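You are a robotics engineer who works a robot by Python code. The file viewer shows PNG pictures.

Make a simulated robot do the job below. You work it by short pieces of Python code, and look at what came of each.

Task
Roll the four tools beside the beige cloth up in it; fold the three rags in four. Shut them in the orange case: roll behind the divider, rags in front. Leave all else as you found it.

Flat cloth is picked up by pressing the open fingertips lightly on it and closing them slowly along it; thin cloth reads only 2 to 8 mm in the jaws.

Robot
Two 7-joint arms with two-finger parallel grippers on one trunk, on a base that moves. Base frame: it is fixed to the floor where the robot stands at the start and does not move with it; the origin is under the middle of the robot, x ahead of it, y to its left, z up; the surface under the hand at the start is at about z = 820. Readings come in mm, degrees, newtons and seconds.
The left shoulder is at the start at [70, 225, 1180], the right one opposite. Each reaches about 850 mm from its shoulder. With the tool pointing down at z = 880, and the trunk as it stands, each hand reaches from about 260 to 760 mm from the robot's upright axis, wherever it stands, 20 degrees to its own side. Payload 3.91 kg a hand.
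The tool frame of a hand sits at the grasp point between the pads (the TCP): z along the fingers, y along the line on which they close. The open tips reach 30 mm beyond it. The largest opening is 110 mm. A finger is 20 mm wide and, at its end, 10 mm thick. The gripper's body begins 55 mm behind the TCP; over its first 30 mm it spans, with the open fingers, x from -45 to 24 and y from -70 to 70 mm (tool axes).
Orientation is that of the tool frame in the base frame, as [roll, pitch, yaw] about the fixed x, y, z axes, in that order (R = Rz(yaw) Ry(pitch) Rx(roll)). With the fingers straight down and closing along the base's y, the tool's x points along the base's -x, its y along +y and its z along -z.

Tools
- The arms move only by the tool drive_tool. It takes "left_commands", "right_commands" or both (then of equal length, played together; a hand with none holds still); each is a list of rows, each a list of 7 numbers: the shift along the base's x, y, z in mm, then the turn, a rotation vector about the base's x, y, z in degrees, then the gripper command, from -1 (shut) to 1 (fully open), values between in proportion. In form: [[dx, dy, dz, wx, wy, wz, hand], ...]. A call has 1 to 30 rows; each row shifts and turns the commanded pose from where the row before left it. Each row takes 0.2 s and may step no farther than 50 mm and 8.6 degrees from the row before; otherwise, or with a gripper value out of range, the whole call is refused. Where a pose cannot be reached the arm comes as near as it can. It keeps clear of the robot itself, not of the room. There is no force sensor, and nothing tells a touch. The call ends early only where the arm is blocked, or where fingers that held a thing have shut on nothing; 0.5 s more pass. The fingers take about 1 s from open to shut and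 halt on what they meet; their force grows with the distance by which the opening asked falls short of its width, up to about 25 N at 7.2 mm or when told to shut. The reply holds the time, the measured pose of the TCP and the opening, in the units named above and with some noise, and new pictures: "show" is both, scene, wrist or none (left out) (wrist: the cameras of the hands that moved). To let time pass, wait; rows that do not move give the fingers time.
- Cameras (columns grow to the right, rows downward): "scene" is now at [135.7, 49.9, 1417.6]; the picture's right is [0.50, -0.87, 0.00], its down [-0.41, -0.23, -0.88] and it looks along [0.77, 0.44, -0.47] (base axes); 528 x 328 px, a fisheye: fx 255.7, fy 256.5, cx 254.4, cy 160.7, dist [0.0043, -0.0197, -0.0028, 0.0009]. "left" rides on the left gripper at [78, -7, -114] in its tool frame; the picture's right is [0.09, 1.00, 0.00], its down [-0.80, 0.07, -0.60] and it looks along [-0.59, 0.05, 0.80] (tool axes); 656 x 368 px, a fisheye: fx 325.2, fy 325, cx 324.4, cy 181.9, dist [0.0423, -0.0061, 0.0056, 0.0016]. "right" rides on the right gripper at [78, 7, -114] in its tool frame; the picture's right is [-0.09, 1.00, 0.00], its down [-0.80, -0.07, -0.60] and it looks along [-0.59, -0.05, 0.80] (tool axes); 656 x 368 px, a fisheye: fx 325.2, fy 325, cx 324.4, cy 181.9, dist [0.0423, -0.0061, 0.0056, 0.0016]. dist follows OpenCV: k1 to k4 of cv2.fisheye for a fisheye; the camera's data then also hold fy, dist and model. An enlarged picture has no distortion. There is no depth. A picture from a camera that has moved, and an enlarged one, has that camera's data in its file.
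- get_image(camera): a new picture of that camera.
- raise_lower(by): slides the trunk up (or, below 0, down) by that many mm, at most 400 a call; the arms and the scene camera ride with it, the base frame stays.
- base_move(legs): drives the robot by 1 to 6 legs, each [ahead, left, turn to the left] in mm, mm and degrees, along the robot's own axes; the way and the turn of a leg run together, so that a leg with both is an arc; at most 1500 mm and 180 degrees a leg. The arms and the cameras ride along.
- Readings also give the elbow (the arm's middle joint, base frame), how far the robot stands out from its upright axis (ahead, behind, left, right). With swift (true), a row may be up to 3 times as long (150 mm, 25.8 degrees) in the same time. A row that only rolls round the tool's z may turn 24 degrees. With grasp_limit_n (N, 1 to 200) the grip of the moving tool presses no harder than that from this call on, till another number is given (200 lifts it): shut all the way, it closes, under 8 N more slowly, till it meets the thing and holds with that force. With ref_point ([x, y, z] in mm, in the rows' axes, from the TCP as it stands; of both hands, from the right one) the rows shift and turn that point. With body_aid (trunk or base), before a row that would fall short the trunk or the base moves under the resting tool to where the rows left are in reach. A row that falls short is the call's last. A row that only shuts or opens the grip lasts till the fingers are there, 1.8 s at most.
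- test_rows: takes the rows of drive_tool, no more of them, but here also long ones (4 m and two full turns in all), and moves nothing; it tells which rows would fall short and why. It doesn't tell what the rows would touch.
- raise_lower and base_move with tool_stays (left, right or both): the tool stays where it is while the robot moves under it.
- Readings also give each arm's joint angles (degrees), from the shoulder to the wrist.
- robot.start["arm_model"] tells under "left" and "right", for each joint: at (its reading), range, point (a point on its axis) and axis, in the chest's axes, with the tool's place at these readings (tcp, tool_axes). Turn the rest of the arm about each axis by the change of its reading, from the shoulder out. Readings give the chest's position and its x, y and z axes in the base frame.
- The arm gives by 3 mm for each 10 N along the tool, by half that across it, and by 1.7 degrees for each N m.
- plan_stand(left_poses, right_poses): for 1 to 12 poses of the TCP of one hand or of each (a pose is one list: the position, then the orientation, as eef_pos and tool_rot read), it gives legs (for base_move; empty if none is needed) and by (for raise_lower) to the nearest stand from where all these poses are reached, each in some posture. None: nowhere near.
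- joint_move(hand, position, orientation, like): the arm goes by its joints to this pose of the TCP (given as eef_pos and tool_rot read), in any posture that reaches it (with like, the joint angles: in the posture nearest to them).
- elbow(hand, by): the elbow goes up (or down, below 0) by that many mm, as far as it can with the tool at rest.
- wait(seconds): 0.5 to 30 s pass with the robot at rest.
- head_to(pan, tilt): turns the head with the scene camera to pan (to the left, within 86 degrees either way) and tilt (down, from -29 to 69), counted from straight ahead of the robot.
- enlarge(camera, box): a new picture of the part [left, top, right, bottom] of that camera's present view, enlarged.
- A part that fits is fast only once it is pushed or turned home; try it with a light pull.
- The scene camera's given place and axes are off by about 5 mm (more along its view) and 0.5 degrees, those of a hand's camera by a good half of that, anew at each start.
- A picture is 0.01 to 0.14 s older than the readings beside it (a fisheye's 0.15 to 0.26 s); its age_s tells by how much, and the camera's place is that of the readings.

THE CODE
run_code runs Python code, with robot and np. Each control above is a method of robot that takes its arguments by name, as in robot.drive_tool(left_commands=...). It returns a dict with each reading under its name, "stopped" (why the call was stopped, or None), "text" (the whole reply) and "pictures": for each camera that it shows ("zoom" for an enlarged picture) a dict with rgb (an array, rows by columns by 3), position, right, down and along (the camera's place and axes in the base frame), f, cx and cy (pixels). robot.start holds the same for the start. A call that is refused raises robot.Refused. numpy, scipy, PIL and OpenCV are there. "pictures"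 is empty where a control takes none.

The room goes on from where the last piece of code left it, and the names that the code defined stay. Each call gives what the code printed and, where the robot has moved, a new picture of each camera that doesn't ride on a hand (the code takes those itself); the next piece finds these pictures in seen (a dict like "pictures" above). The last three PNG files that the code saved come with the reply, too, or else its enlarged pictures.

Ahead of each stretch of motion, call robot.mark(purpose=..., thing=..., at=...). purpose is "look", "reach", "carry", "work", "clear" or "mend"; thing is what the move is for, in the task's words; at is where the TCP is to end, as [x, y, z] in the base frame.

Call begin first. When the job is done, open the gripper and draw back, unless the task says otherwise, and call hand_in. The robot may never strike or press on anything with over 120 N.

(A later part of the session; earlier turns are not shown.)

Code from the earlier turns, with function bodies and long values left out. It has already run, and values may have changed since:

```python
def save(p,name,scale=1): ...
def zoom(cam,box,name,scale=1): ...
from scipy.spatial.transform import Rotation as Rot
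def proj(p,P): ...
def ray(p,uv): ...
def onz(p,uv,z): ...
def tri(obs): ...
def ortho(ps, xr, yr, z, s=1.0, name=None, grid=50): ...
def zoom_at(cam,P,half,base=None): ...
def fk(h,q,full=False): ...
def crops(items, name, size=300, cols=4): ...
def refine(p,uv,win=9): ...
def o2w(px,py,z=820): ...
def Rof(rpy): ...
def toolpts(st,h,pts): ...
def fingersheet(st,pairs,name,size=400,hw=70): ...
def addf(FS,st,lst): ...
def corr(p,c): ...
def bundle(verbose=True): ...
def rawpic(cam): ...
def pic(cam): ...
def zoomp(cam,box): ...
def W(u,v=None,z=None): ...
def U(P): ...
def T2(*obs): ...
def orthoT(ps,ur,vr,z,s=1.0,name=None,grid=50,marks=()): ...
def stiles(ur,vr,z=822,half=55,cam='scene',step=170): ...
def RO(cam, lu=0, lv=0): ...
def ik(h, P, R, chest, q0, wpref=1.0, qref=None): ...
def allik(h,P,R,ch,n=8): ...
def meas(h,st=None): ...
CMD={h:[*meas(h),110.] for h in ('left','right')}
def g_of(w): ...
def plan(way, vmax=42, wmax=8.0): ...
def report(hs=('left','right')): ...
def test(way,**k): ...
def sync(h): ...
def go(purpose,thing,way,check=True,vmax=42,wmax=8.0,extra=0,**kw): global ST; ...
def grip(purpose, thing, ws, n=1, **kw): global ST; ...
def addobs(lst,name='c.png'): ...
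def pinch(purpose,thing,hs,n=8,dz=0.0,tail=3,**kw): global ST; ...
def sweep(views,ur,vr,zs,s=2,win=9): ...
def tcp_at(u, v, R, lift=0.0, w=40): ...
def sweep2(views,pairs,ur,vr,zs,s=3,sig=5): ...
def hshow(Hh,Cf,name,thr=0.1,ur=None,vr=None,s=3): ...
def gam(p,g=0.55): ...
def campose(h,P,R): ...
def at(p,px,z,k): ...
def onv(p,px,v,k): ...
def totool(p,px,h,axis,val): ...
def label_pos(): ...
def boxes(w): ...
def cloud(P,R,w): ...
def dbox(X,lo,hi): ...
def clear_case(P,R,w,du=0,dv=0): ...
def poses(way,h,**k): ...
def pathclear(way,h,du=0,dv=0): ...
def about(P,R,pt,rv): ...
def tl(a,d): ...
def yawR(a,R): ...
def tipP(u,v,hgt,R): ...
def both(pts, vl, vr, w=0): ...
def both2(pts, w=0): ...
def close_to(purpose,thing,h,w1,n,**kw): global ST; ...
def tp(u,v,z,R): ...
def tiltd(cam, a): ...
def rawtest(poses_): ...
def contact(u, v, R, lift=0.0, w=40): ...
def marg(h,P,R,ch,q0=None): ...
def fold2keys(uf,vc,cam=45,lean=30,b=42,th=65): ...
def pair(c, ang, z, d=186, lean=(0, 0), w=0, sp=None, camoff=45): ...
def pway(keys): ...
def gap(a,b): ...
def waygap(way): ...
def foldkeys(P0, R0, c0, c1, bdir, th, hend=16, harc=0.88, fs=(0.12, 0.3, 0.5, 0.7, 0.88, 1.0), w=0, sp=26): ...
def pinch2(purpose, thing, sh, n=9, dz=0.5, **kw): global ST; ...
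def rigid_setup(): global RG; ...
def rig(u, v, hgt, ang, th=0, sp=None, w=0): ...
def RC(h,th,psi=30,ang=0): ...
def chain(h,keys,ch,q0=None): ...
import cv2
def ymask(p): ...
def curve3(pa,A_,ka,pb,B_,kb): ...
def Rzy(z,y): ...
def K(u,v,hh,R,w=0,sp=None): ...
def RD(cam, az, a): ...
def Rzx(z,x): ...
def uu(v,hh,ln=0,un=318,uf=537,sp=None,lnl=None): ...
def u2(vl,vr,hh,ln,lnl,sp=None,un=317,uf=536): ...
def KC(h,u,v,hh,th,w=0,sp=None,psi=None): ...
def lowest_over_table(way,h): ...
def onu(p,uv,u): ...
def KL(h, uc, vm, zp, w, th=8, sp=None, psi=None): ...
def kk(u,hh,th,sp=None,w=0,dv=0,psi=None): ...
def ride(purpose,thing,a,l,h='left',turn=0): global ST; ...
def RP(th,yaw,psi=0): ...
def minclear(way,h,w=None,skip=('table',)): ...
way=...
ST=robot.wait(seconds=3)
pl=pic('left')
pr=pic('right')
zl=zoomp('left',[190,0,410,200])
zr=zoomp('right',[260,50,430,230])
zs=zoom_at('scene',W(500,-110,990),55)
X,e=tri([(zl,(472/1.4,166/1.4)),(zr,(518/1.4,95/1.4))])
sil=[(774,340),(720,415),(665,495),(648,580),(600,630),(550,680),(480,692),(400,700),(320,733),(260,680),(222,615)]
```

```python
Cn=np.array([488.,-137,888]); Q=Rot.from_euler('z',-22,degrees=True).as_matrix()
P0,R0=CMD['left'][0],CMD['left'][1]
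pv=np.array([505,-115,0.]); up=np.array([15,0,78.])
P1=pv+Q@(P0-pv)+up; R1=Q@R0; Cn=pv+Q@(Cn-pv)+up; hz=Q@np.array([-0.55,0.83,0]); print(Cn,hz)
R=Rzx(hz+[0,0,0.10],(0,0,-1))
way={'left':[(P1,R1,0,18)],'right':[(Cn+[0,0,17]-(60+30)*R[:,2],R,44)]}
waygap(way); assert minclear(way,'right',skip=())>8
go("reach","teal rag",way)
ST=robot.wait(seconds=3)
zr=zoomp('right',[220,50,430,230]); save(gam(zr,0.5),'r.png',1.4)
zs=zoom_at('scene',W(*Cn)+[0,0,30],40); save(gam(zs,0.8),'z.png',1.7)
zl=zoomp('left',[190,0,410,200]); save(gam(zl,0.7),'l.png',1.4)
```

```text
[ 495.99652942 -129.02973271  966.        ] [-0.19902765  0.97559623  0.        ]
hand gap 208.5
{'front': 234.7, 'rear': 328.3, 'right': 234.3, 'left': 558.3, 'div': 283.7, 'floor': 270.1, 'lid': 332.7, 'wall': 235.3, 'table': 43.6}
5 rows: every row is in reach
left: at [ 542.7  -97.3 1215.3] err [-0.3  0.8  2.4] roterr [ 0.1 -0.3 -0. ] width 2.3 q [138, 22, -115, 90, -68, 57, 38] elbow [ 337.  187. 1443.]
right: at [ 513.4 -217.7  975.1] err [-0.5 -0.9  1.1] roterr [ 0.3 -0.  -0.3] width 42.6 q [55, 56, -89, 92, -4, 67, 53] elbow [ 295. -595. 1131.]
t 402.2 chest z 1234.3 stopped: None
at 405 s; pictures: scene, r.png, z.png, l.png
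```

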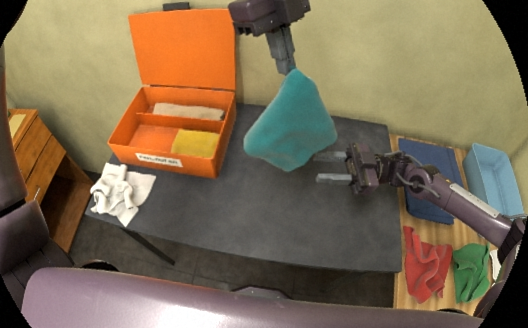

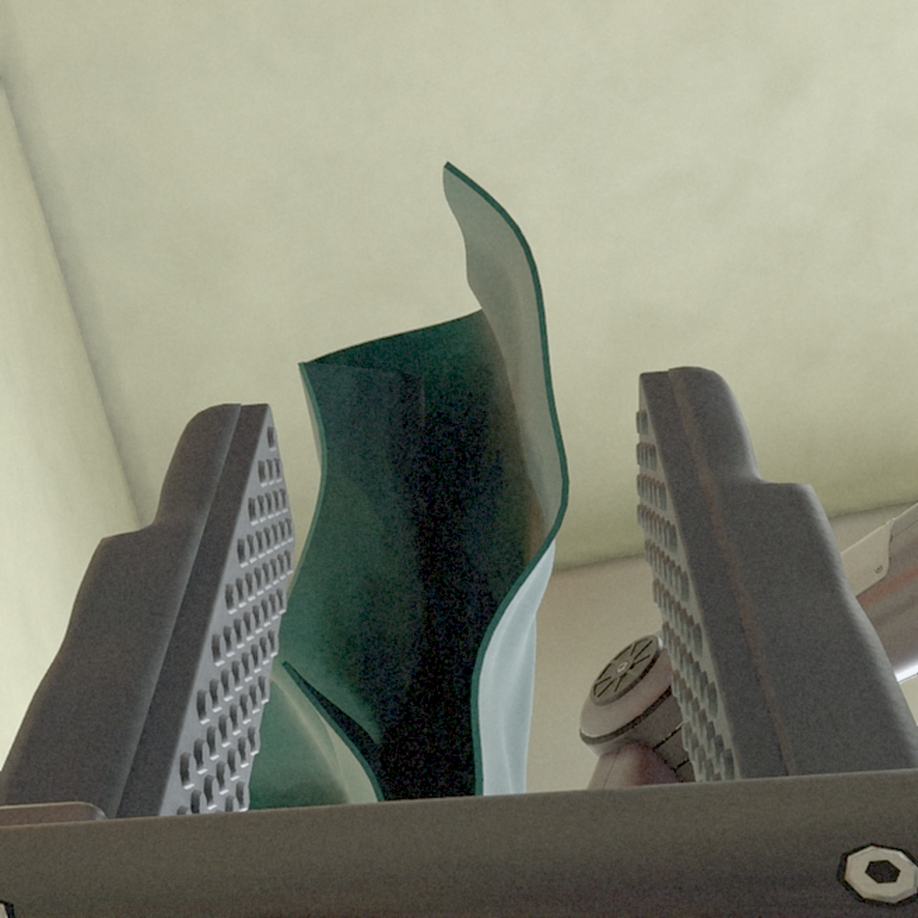

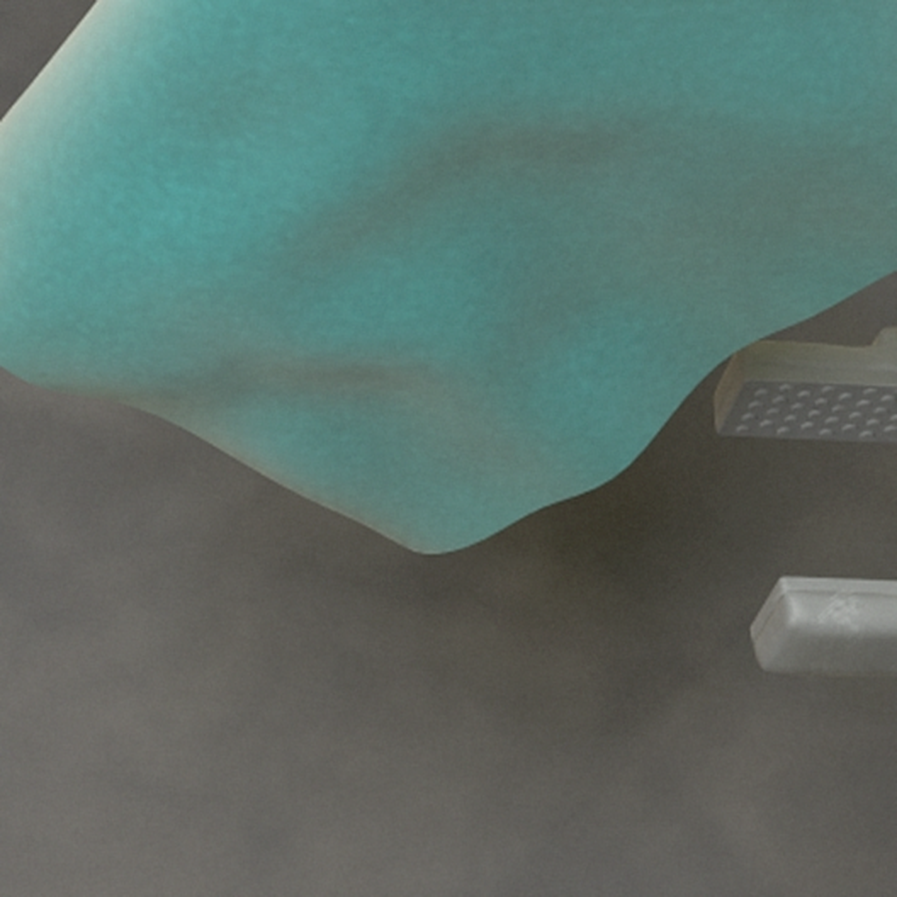

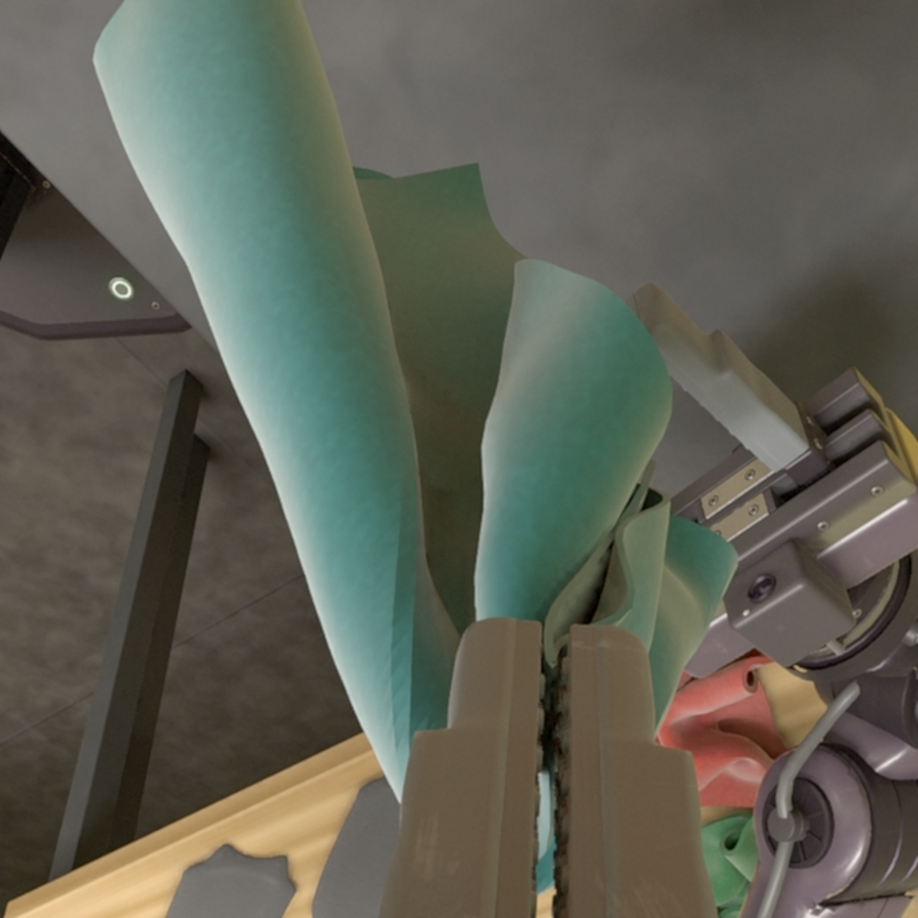

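```python
X,e=tri([(zl,(478/1.4,163/1.4)),(zr,(301/1.4,363/1.4))]); print('2nd',U(X).round(0),e)
print('its level edge'); curve3(zr,[(340,353),(400,337),(482,311)],1.4,zl,[(478,163),(440,170),(393,178),(356,182),(300,190)],1.4)
print('its rising edge'); curve3(zr,[(312,405),(324,470),(312,530),(292,580)],1.4,zl,[(478,163),(484,205),(500,238),(525,256),(600,285)],1.4)
sil=[(897,270),(815,315),(740,350),(690,395),(630,465),(590,490),(540,510),(480,540),(430,553),(380,535),(300,495),(200,435),(130,405),(0,365)]
print('front sheet right edge'); curve3(zr,[(446,162),(490,200),(525,245),(542,310),(555,410),(567,490),(550,550),(510,600),(478,660),(478,790)],1.4,zs,sil[:10],1.7)
print('front sheet left edge'); curve3(zr,[(444,185),(466,240),(470,290),(484,312)],1.4,zs,sil[8:],1.7)
def tool(h,X): return (CMD[h][1].T@(np.array(X,float)-CMD[h][0])).round(0)
print(tool('right',U(X)))
```

```text
2nd [ 524. -116.  999.] [0.5, 0.5]
its level edge
(340, 353) [440. 170.] [ 516. -112. 1001.] 0.1
(400, 337) [384. 179.] [ 504. -105. 1004.] 0.0
(482, 311) [300. 190.] [ 487.  -95. 1007.] 0.1
its rising edge
(312, 405) [482. 193.] [ 523. -120. 1006.] 0.0
(324, 470) [498. 234.] [ 523. -126. 1016.] 0.0
(312, 530) [500. 238.] [ 527. -119. 1032.] 0.1
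(292, 580) [495. 227.] [ 533. -108. 1052.] 0.0
front sheet right edge
(446, 162) [440. 550.] [ 497. -133.  962.] 0.0
(490, 200) [430. 553.] [ 491. -131.  970.] 0.3
(525, 245) [430. 553.] [ 485. -131.  978.] 0.2
(542, 310) [472. 542.] [ 485. -138.  986.] 0.0
(555, 410) [538. 511.] [ 486. -148.  998.] 0.0
(567, 490) [593. 488.] [ 487. -157. 1007.] 0.0
(550, 550) [640. 453.] [ 491. -164. 1013.] 0.1
(510, 600) [678. 410.] [ 499. -170. 1016.] 0.1
(478, 660) [721. 367.] [ 506. -176. 1022.] 0.1
(478, 790) [815. 315.] [ 510. -190. 1035.] 0.0
front sheet left edge
(444, 185) [333. 512.] [ 494. -111.  974.] 0.0
(466, 240) [275. 480.] [ 489. -100.  990.] 0.0
(470, 290) [148. 412.] [ 486.  -76. 1012.] 0.0
(484, 312) [103. 397.] [ 481.  -68. 1021.] 0.2
[-15. -30.  99.]
at 405 s; pictures: none, as the robot has not moved
```

```python
Cn=np.array([524.,-116,999]); Q=Rot.from_euler('z',-50,degrees=True).as_matrix()
P0,R0=CMD['left'][0],CMD['left'][1]
pv=np.array([520,-115,0.]); up=np.array([-5,0,-35.])
P1=pv+Q@(P0-pv)+up; R1=Q@R0; Cn=pv+Q@(Cn-pv)+up; ez=Q@np.array([-0.86,0.49,0.08]); print(Cn,ez)
R=Rzx(ez,(0,0,-1))
way={'left':[(P1,R1,0,18)],'right':[(Cn+[0,0,12]-(62+30)*R[:,2],R,40)]}
waygap(way); assert minclear(way,'right',skip=())>8; assert minclear(way,'left',skip=())>8
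go("reach","teal rag",way,wmax=6)
ST=robot.wait(seconds=3)
zr=zoomp('right',[220,50,430,230]); save(gam(zr,0.5),'r.png',1.4)
zs=zoom_at('scene',W(*Cn)+[0,0,30],45); save(gam(zs,0.8),'z.png',1.7)
zl=zoomp('left',[190,0,410,200]); save(gam(zl,0.7),'l.png',1.4)
```

```text
[ 516.805106   -118.70696538  964.        ] [-0.17743557  0.97376415  0.08      ]
hand gap 171.4
{'front': 228.6, 'rear': 310.0, 'right': 226.5, 'left': 551.0, 'div': 267.5, 'floor': 261.2, 'lid': 314.4, 'wall': 220.1, 'table': 40.6}
{'front': 279.7, 'rear': 359.4, 'right': 279.2, 'left': 507.7, 'div': 340.7, 'floor': 359.9, 'lid': 202.8, 'wall': 153.3, 'table': 326.1}
9 rows: every row is in reach
left: at [ 543.  -120.8 1180.1] err [0.3 1.  2.2] roterr [-0.2  0.1  0.3] width 2.3 q [142, 2, -133, 81, -56, 76, -9] elbow [ 336.   87. 1463.]
right: at [ 533.2 -209.2  969.5] err [-0.  -0.2  0.9] roterr [ 0.  -0.3 -0.1] width 39.5 q [56, 53, -89, 88, -6, 66, 52] elbow [ 307. -584. 1126.]
t 407.6 chest z 1234.3 stopped: None
at 411 s; pictures: scene, r.png, z.png, l.png
```

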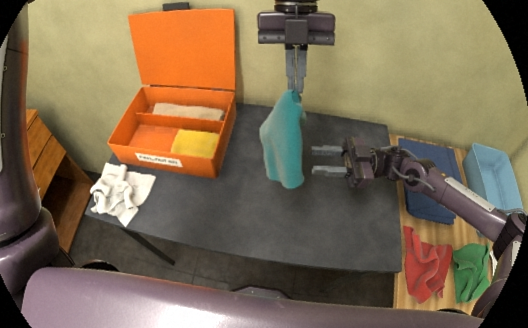

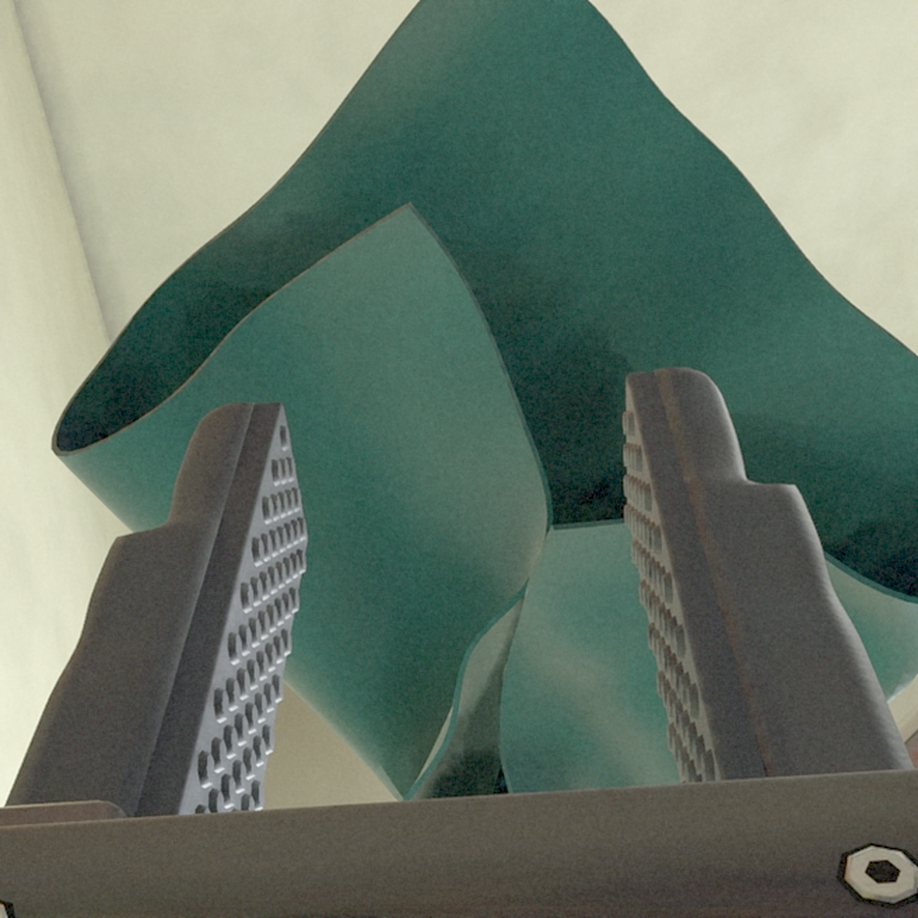

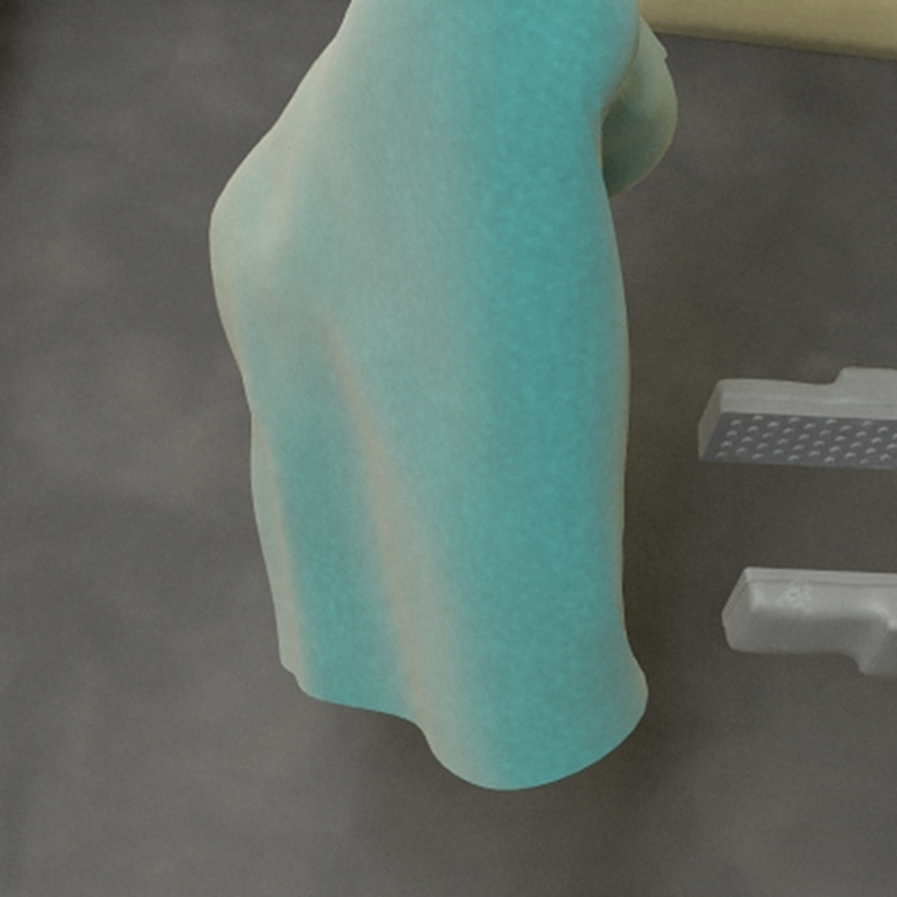

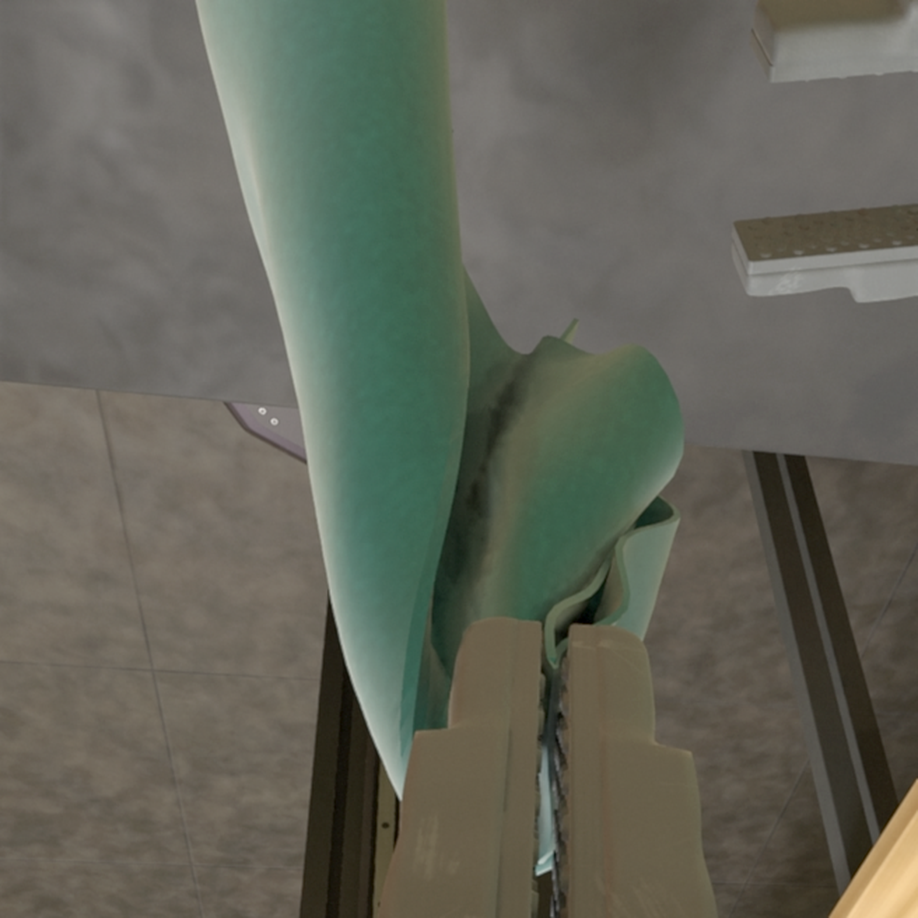

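```python
ims=[]
for i in range(6):
    ST=robot.wait(seconds=0.7); z=zoomp('right',[220,50,430,230]); ims.append(cv2.resize(gam(z,0.5)['rgb'],(328,328)))
from PIL import Image
Image.fromarray(np.vstack([np.hstack(ims[:3]),np.hstack(ims[3:])]).astype('u1')).save('m.png')
zr=zoomp('right',[220,50,430,230]); save(gam(zr,0.5),'r.png',1.4)
zl=zoomp('left',[190,0,410,200]); save(gam(zl,0.7),'l.png',1.4)
```

```text
at 415 s; pictures: scene, m.png, r.png, l.png
```

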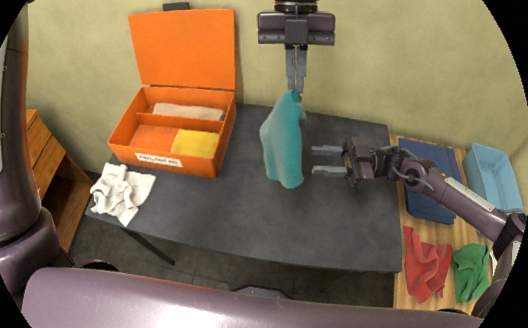

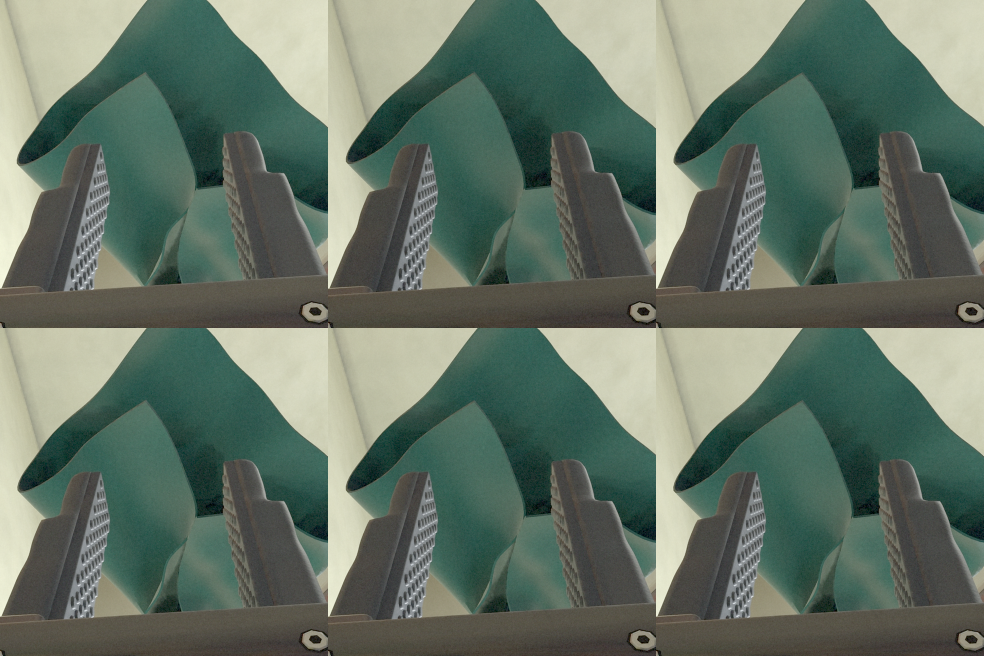

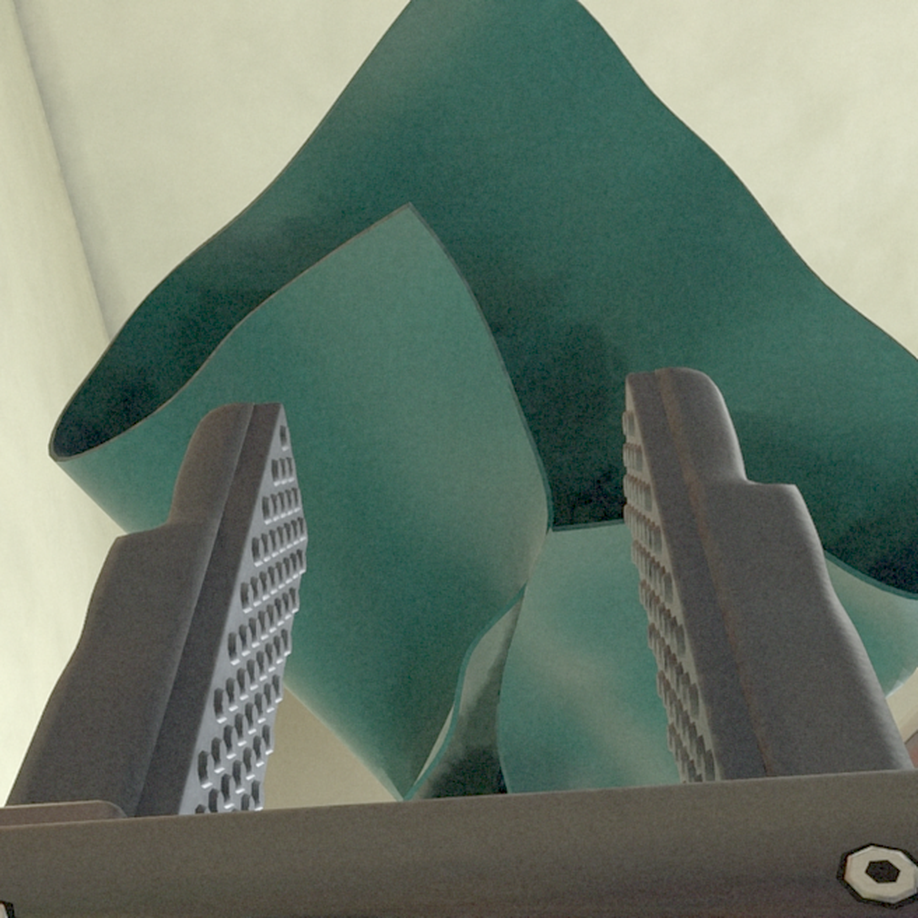

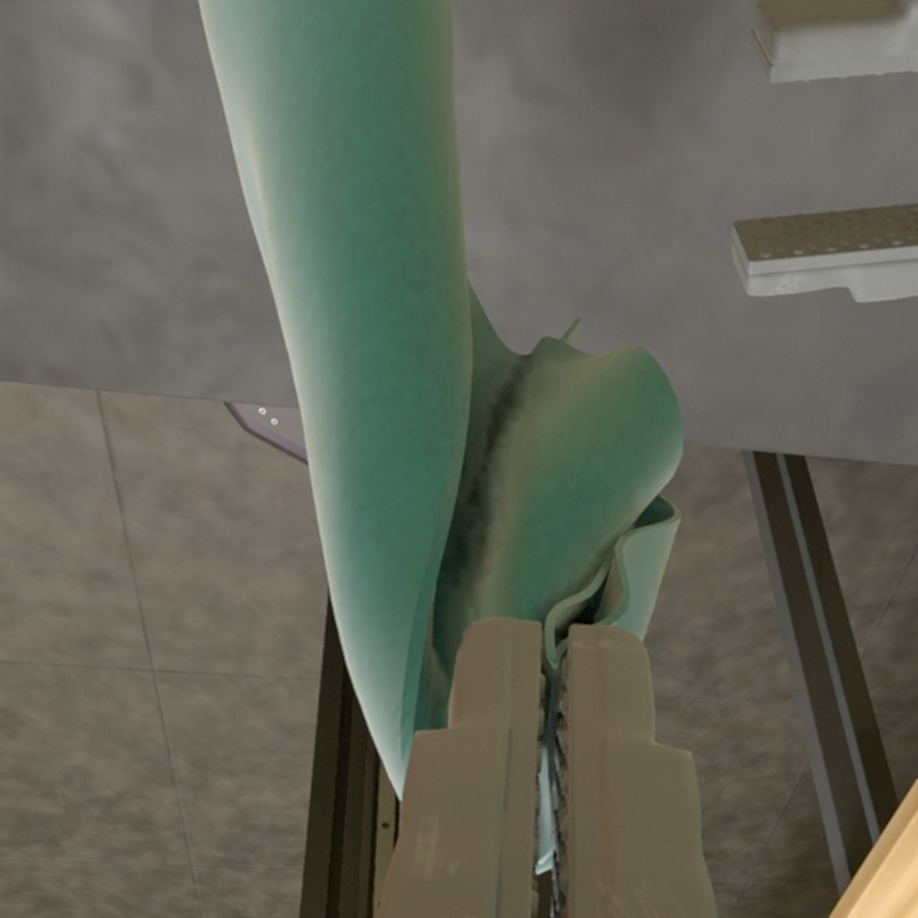

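```python
X,e=tri([(zl,(452/1.4,130/1.4)),(zr,(408/1.4,204/1.4))]); print(U(X).round(0),e)
for z in (955,964,973): print(z,U(onz(zr,(408/1.4,204/1.4),z)).round(0))
zl2=zoomp('left',[200,0,380,120]); save(gam(zl2,0.6),'l.png',1.4)
zr2=zoomp('right',[190,0,480,200]); save(gam(zr2,0.5),'r.png',1.4)
zs=zoom_at('scene',W(510,-115,1000),50); save(gam(zs,0.8),'z.png',1.7)
```

```text
[ 523. -111.  966.] [0.1, 0.1]
955 [ 526. -137.  955.]
964 [ 524. -115.  964.]
973 [521. -93. 973.]
at 415 s; pictures: l.png, r.png, z.png
```

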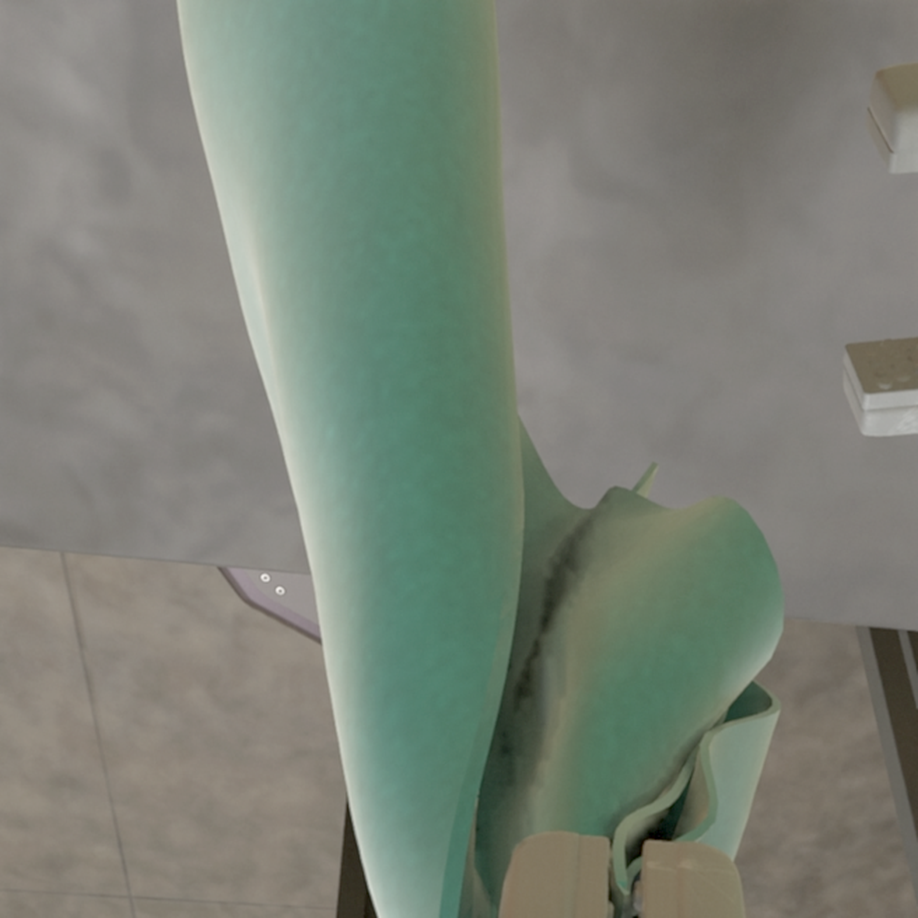

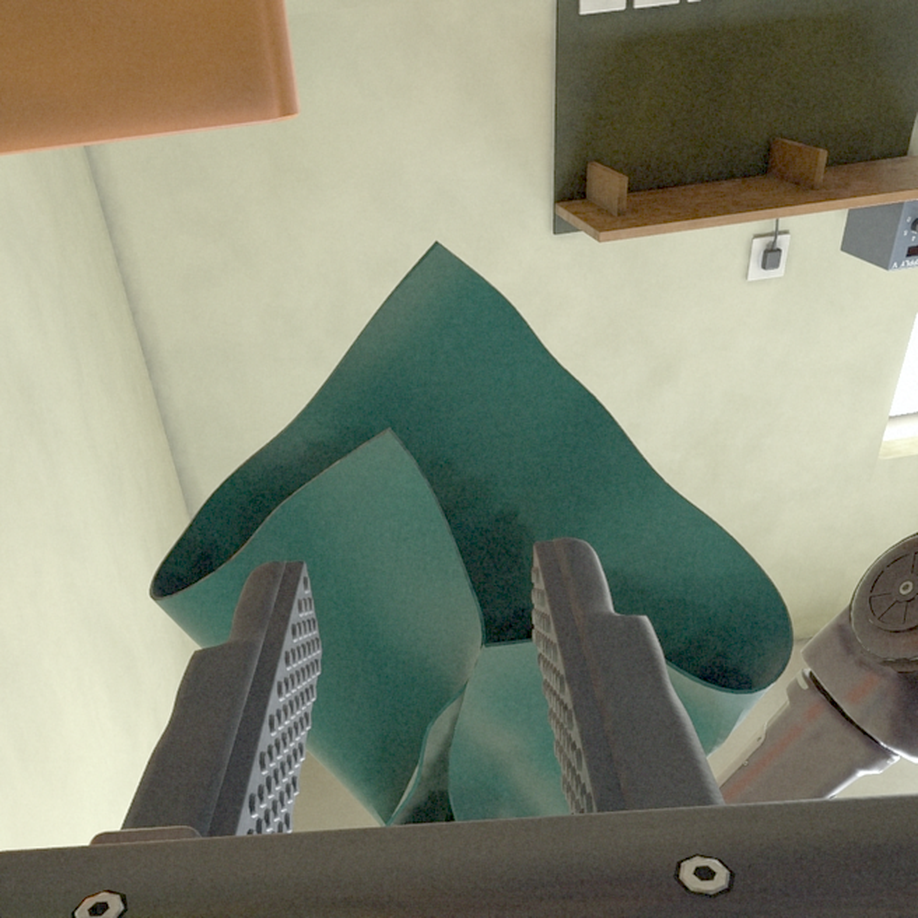

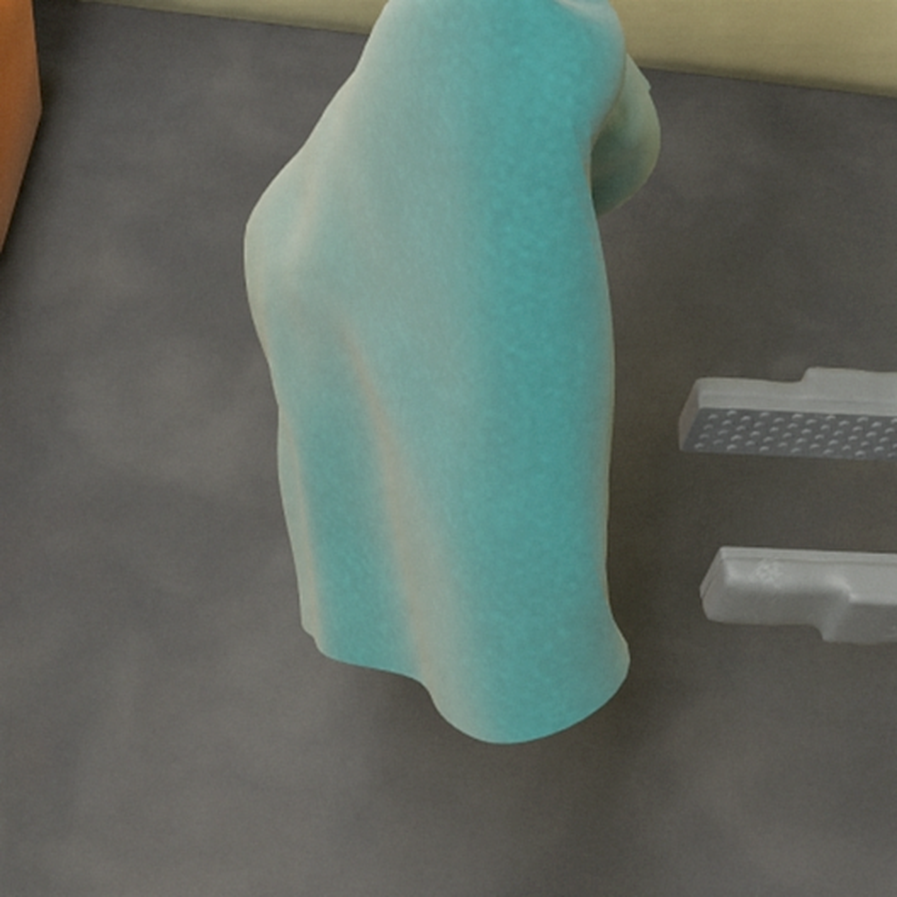

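```python
C=np.array([523.,-111,966])
def along_ray(p,uv):
    o,d=ray(p,uv); return U(o),U(d)
for q in ((330,250),(250,310),(180,385),(100,440),(55,455)):
    o,d=along_ray(zr,np.array(q)/1.4); print(q,[(o+d*(v-o[1])/d[1]).round(0).tolist() for v in (-120,-105,-90,-75)])
print('fold', tri([(zr2,(152/1.4,592/1.4)),(zs,(246/1.7,228/1.7))]), U(tri([(zr2,(152/1.4,592/1.4)),(zs,(246/1.7,228/1.7))])[0]))
print('near fold'); curve3(zr2,[(437,242),(500,295),(600,400),(665,485),(760,565),(792,630),(770,685),(720,688),(665,660)],1.4,zs,[(302,625),(325,657),(420,678),(450,722),(500,743),(580,720),(628,670),(612,620)],1.7)
print('rising'); 
for q in ((460,275),(510,380),(548,490),(530,580)):
    o,d=along_ray(zr,np.array(q)/1.4); print(q,[(o+d*(v-o[1])/d[1]).round(0).tolist() for v in (-125,-110,-95)])
```

```text
(330, 250) [[537.0, -120.0, 967.0], [536.0, -105.0, 974.0], [536.0, -90.0, 980.0], [535.0, -75.0, 987.0]]
(250, 310) [[551.0, -120.0, 975.0], [552.0, -105.0, 982.0], [552.0, -90.0, 989.0], [552.0, -75.0, 996.0]]
(180, 385) [[565.0, -120.0, 986.0], [566.0, -105.0, 994.0], [568.0, -90.0, 1002.0], [569.0, -75.0, 1010.0]]
(100, 440) [[580.0, -120.0, 994.0], [582.0, -105.0, 1002.0], [585.0, -90.0, 1010.0], [588.0, -75.0, 1019.0]]
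(55, 455) [[588.0, -120.0, 995.0], [591.0, -105.0, 1003.0], [594.0, -90.0, 1012.0], [597.0, -75.0, 1021.0]]
fold (array([ 586.4,   47.4, 1009. ]), [18.0, 18.0]) [ 584.43881134  -67.40174919 1009.        ]
near fold
(437, 242) [617. 637.] [ 519. -170.  914.] 0.1
(500, 295) [304. 628.] [489. -89. 945.] 0.0
(600, 400) [353. 663.] [ 467. -103.  970.] 0.0
(665, 485) [614. 685.] [ 476. -165.  964.] 0.0
(760, 565) [485. 737.] [ 433. -135. 1007.] 0.0
(792, 630) [496. 741.] [ 420. -136. 1030.] 0.0
(770, 685) [422. 682.] [ 411. -119. 1064.] 0.0
(720, 688) [617. 635.] [ 452. -158. 1026.] 0.1
(665, 660) [612. 620.] [ 466. -159. 1012.] 2.2
rising
(460, 275) [[518.0, -125.0, 972.0], [516.0, -110.0, 979.0], [513.0, -95.0, 987.0]]
(510, 380) [[511.0, -125.0, 992.0], [508.0, -110.0, 1001.0], [505.0, -95.0, 1009.0]]
(548, 490) [[505.0, -125.0, 1016.0], [502.0, -110.0, 1026.0], [499.0, -95.0, 1036.0]]
(530, 580) [[510.0, -125.0, 1035.0], [507.0, -110.0, 1047.0], [504.0, -95.0, 1059.0]]
at 415 s; pictures: none, as the robot has not moved
```

```python
Q=Rot.from_euler('z',60,degrees=True).as_matrix()
P0,R0=CMD['left'][0],CMD['left'][1]
pv=np.array([522,-108,0.]); up=np.array([-4,-10,30.])
P1=pv+Q@(P0-pv)+up; R1=Q@R0
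go("mend","teal rag",{'left':[(P1,R1,0,18)]},wmax=6)
ST=robot.wait(seconds=3)
zr=zoomp('right',[220,50,430,230]); save(gam(zr,0.5),'r.png',1.4)
zs=zoom_at('scene',W(510,-125,1000),45); save(gam(zs,0.8),'z.png',1.7)
zl=zoomp('left',[190,0,410,200]); save(gam(zl,0.7),'l.png',1.4)
```

```text
10 rows: every row is in reach
left: at [ 540.9 -105.4 1209.5] err [0.7 1.6 1.6] roterr [-0.2 -0.1  0.1] width 2.3 q [135, 24, -110, 93, -68, 50, 50] elbow [ 344.  199. 1430.]
t 417.4 chest z 1234.9 stopped: None
at 420 s; pictures: scene, r.png, z.png, l.png
```

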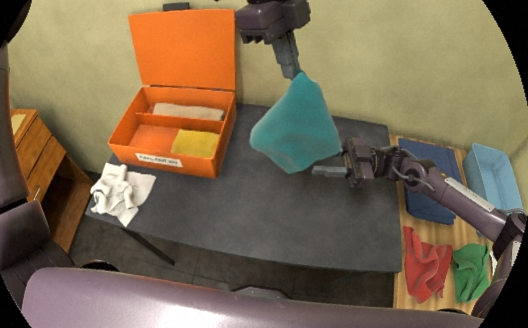

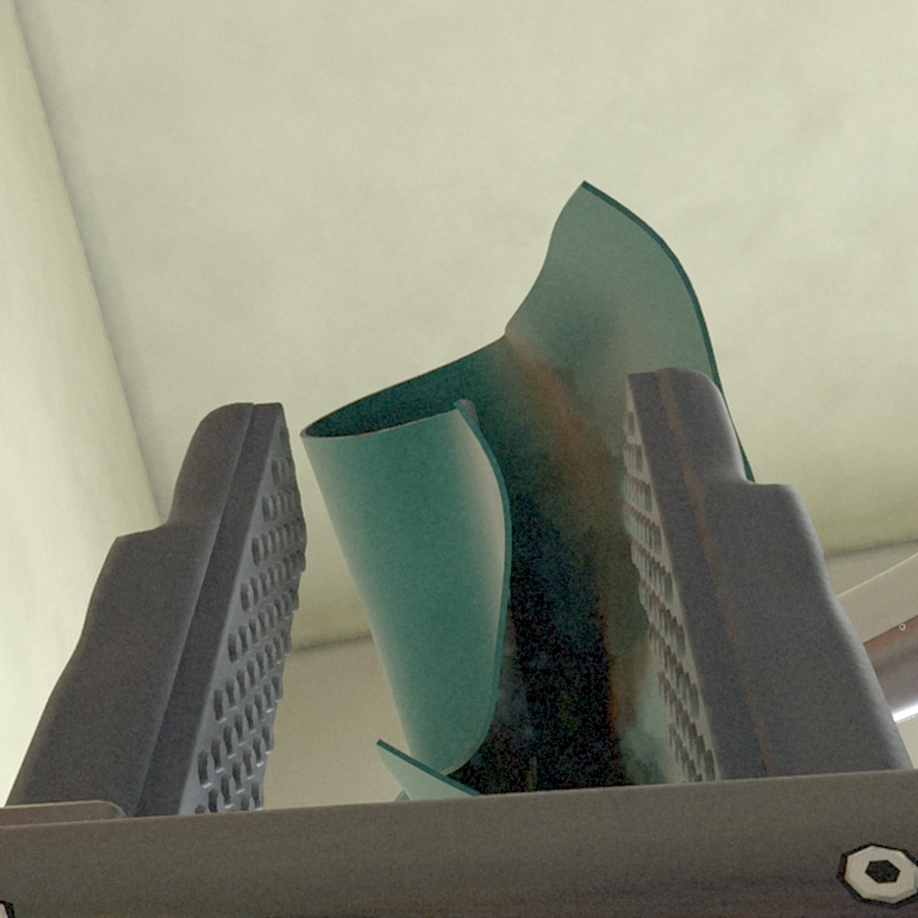

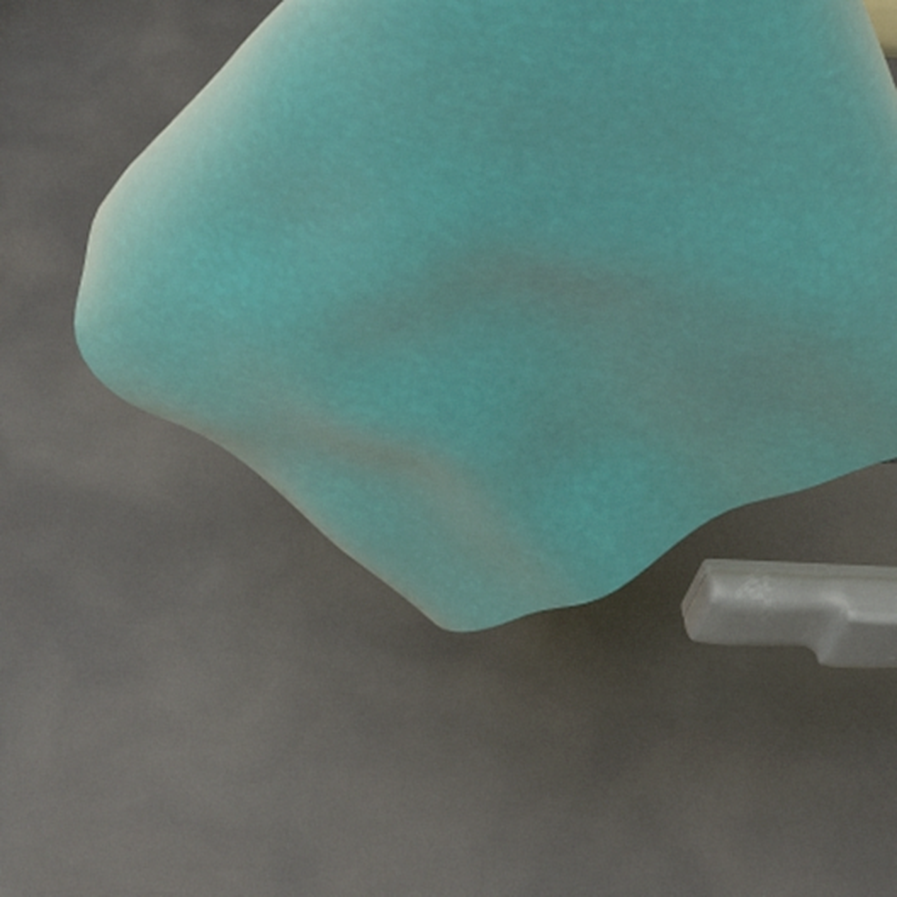

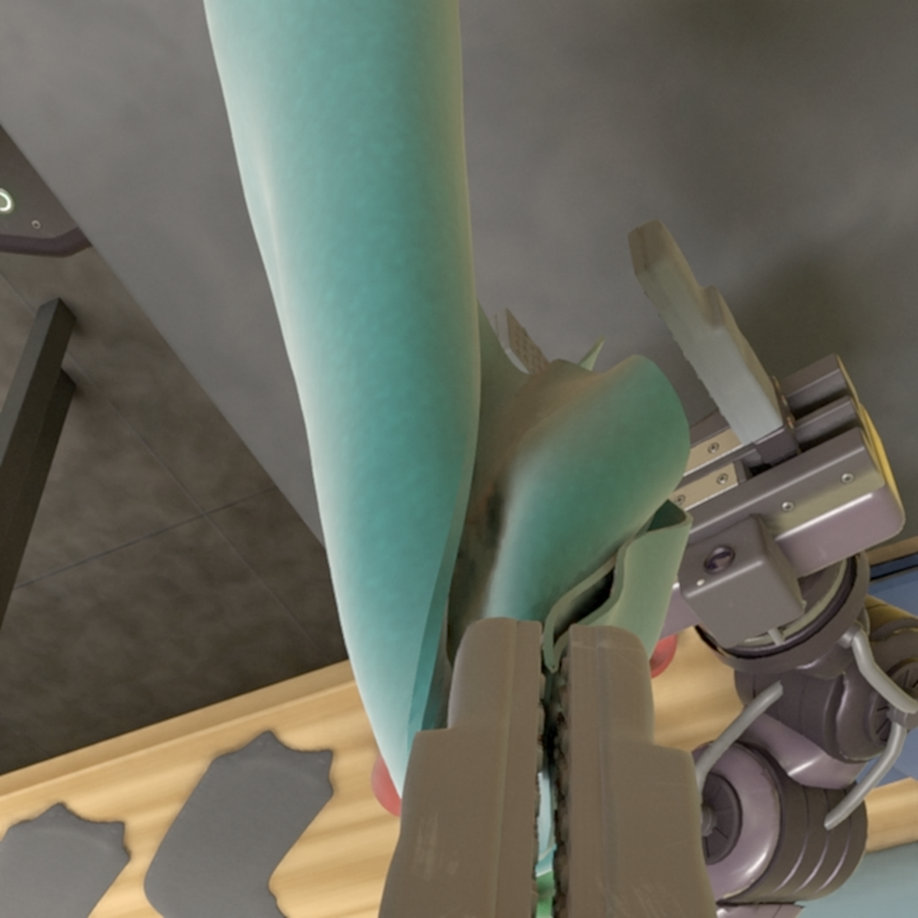

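```python
o,d=along_ray(zr,(457/1.4,402/1.4)); Cp=np.array([521,-118.6,996]); Cn=o+d*((Cp-o)@d); print(Cn.round(1),np.linalg.norm(Cn-Cp))
zr_old=zr
az=np.radians(84); R=Rzx((np.cos(az),np.sin(az),np.tan(np.radians(16))),(0,0,-1))
Pg=Cn-12*R[:,0]+(23-30)*R[:,2]
way={'right':[(Pg-48*R[:,2],R,34,20)]}
assert minclear(way,'right',skip=())>8
go("reach","teal rag",way)
zr=zoomp('right',[220,50,430,230]); save(gam(zr,0.5),'r.png',1.4)
zs=zoom_at('scene',W(510,-145,1000),45); save(gam(zs,0.8),'z.png',1.7)
```

```text
[ 519.6 -119.8  997.7] 2.511201224634092
{'front': 206.7, 'rear': 307.4, 'right': 206.7, 'left': 523.7, 'div': 264.5, 'floor': 256.1, 'lid': 310.3, 'wall': 237.8, 'table': 40.1}
3 rows: every row is in reach
right: at [ 514.  -175.9  994.8] err [ 0.3 -0.2  0.7] roterr [ 0.2 -0.1  0.1] width 33.4 q [36, 55, -76, 101, 12, 51, 57] elbow [ 259. -591. 1086.]
t 421.6 chest z 1234.9 stopped: None
at 422 s; pictures: scene, r.png, z.png
```

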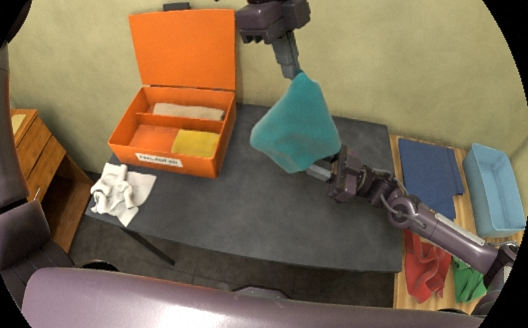

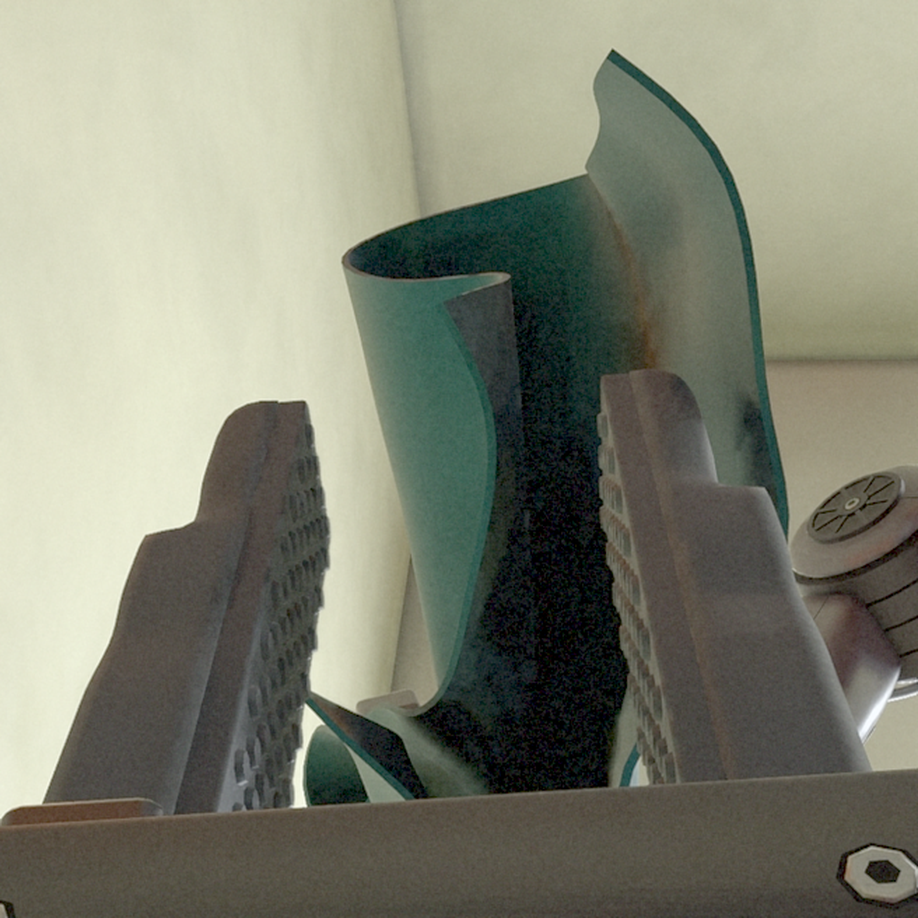

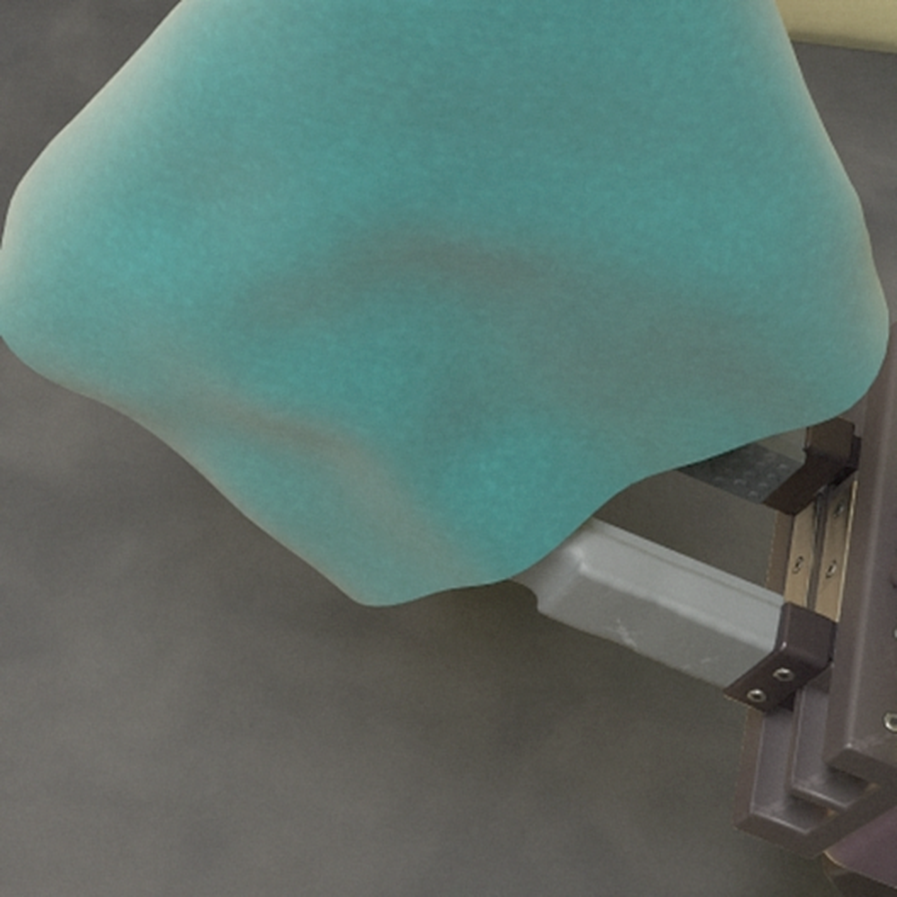

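```python
X,e=tri([(zr_old,(456/1.4,402/1.4)),(zr,(445/1.4,303/1.4))]); Cn=U(X); print(Cn,e,tool('right',Cn))
X2,e=tri([(zr_old,(302/1.4,434/1.4)),(zr,(344/1.4,262/1.4))]); print('fold',U(X2),e,tool('right',U(X2)))
Pg=Cn-12*R[:,0]+(23-30)*R[:,2]+2*R[:,1]; print(Pg,tool('right',Pg))
assert np.abs(tool('right',Pg)-[0,0,48]).max()<12
go("reach","teal rag",{'right':[(Pg,R,30,16)]})
zr2=zoomp('right',[220,50,430,230]); save(gam(zr2,0.5),'r.png',1.4)
```

```text
[ 520.20276229 -124.61451002  995.2       ] [0.4, 0.4] [13. -1. 50.]
fold [ 546.78383014  -67.08176428 1030.4       ] [0.4, 0.4] [ -4. -22. 117.]
[ 517.16462065 -134.38695235 1004.80567886] [ 1.  1. 43.]
3 rows: every row is in reach
right: at [ 517.  -133.9 1005.2] err [-0.1  0.5  0.4] roterr [ 0.2 -0.1 -0.4] width 30.8 q [38, 50, -76, 101, 11, 45, 55] elbow [ 275. -574. 1074.]
t 422.7 chest z 1235.0 stopped: None
at 423 s; pictures: scene, r.png
```

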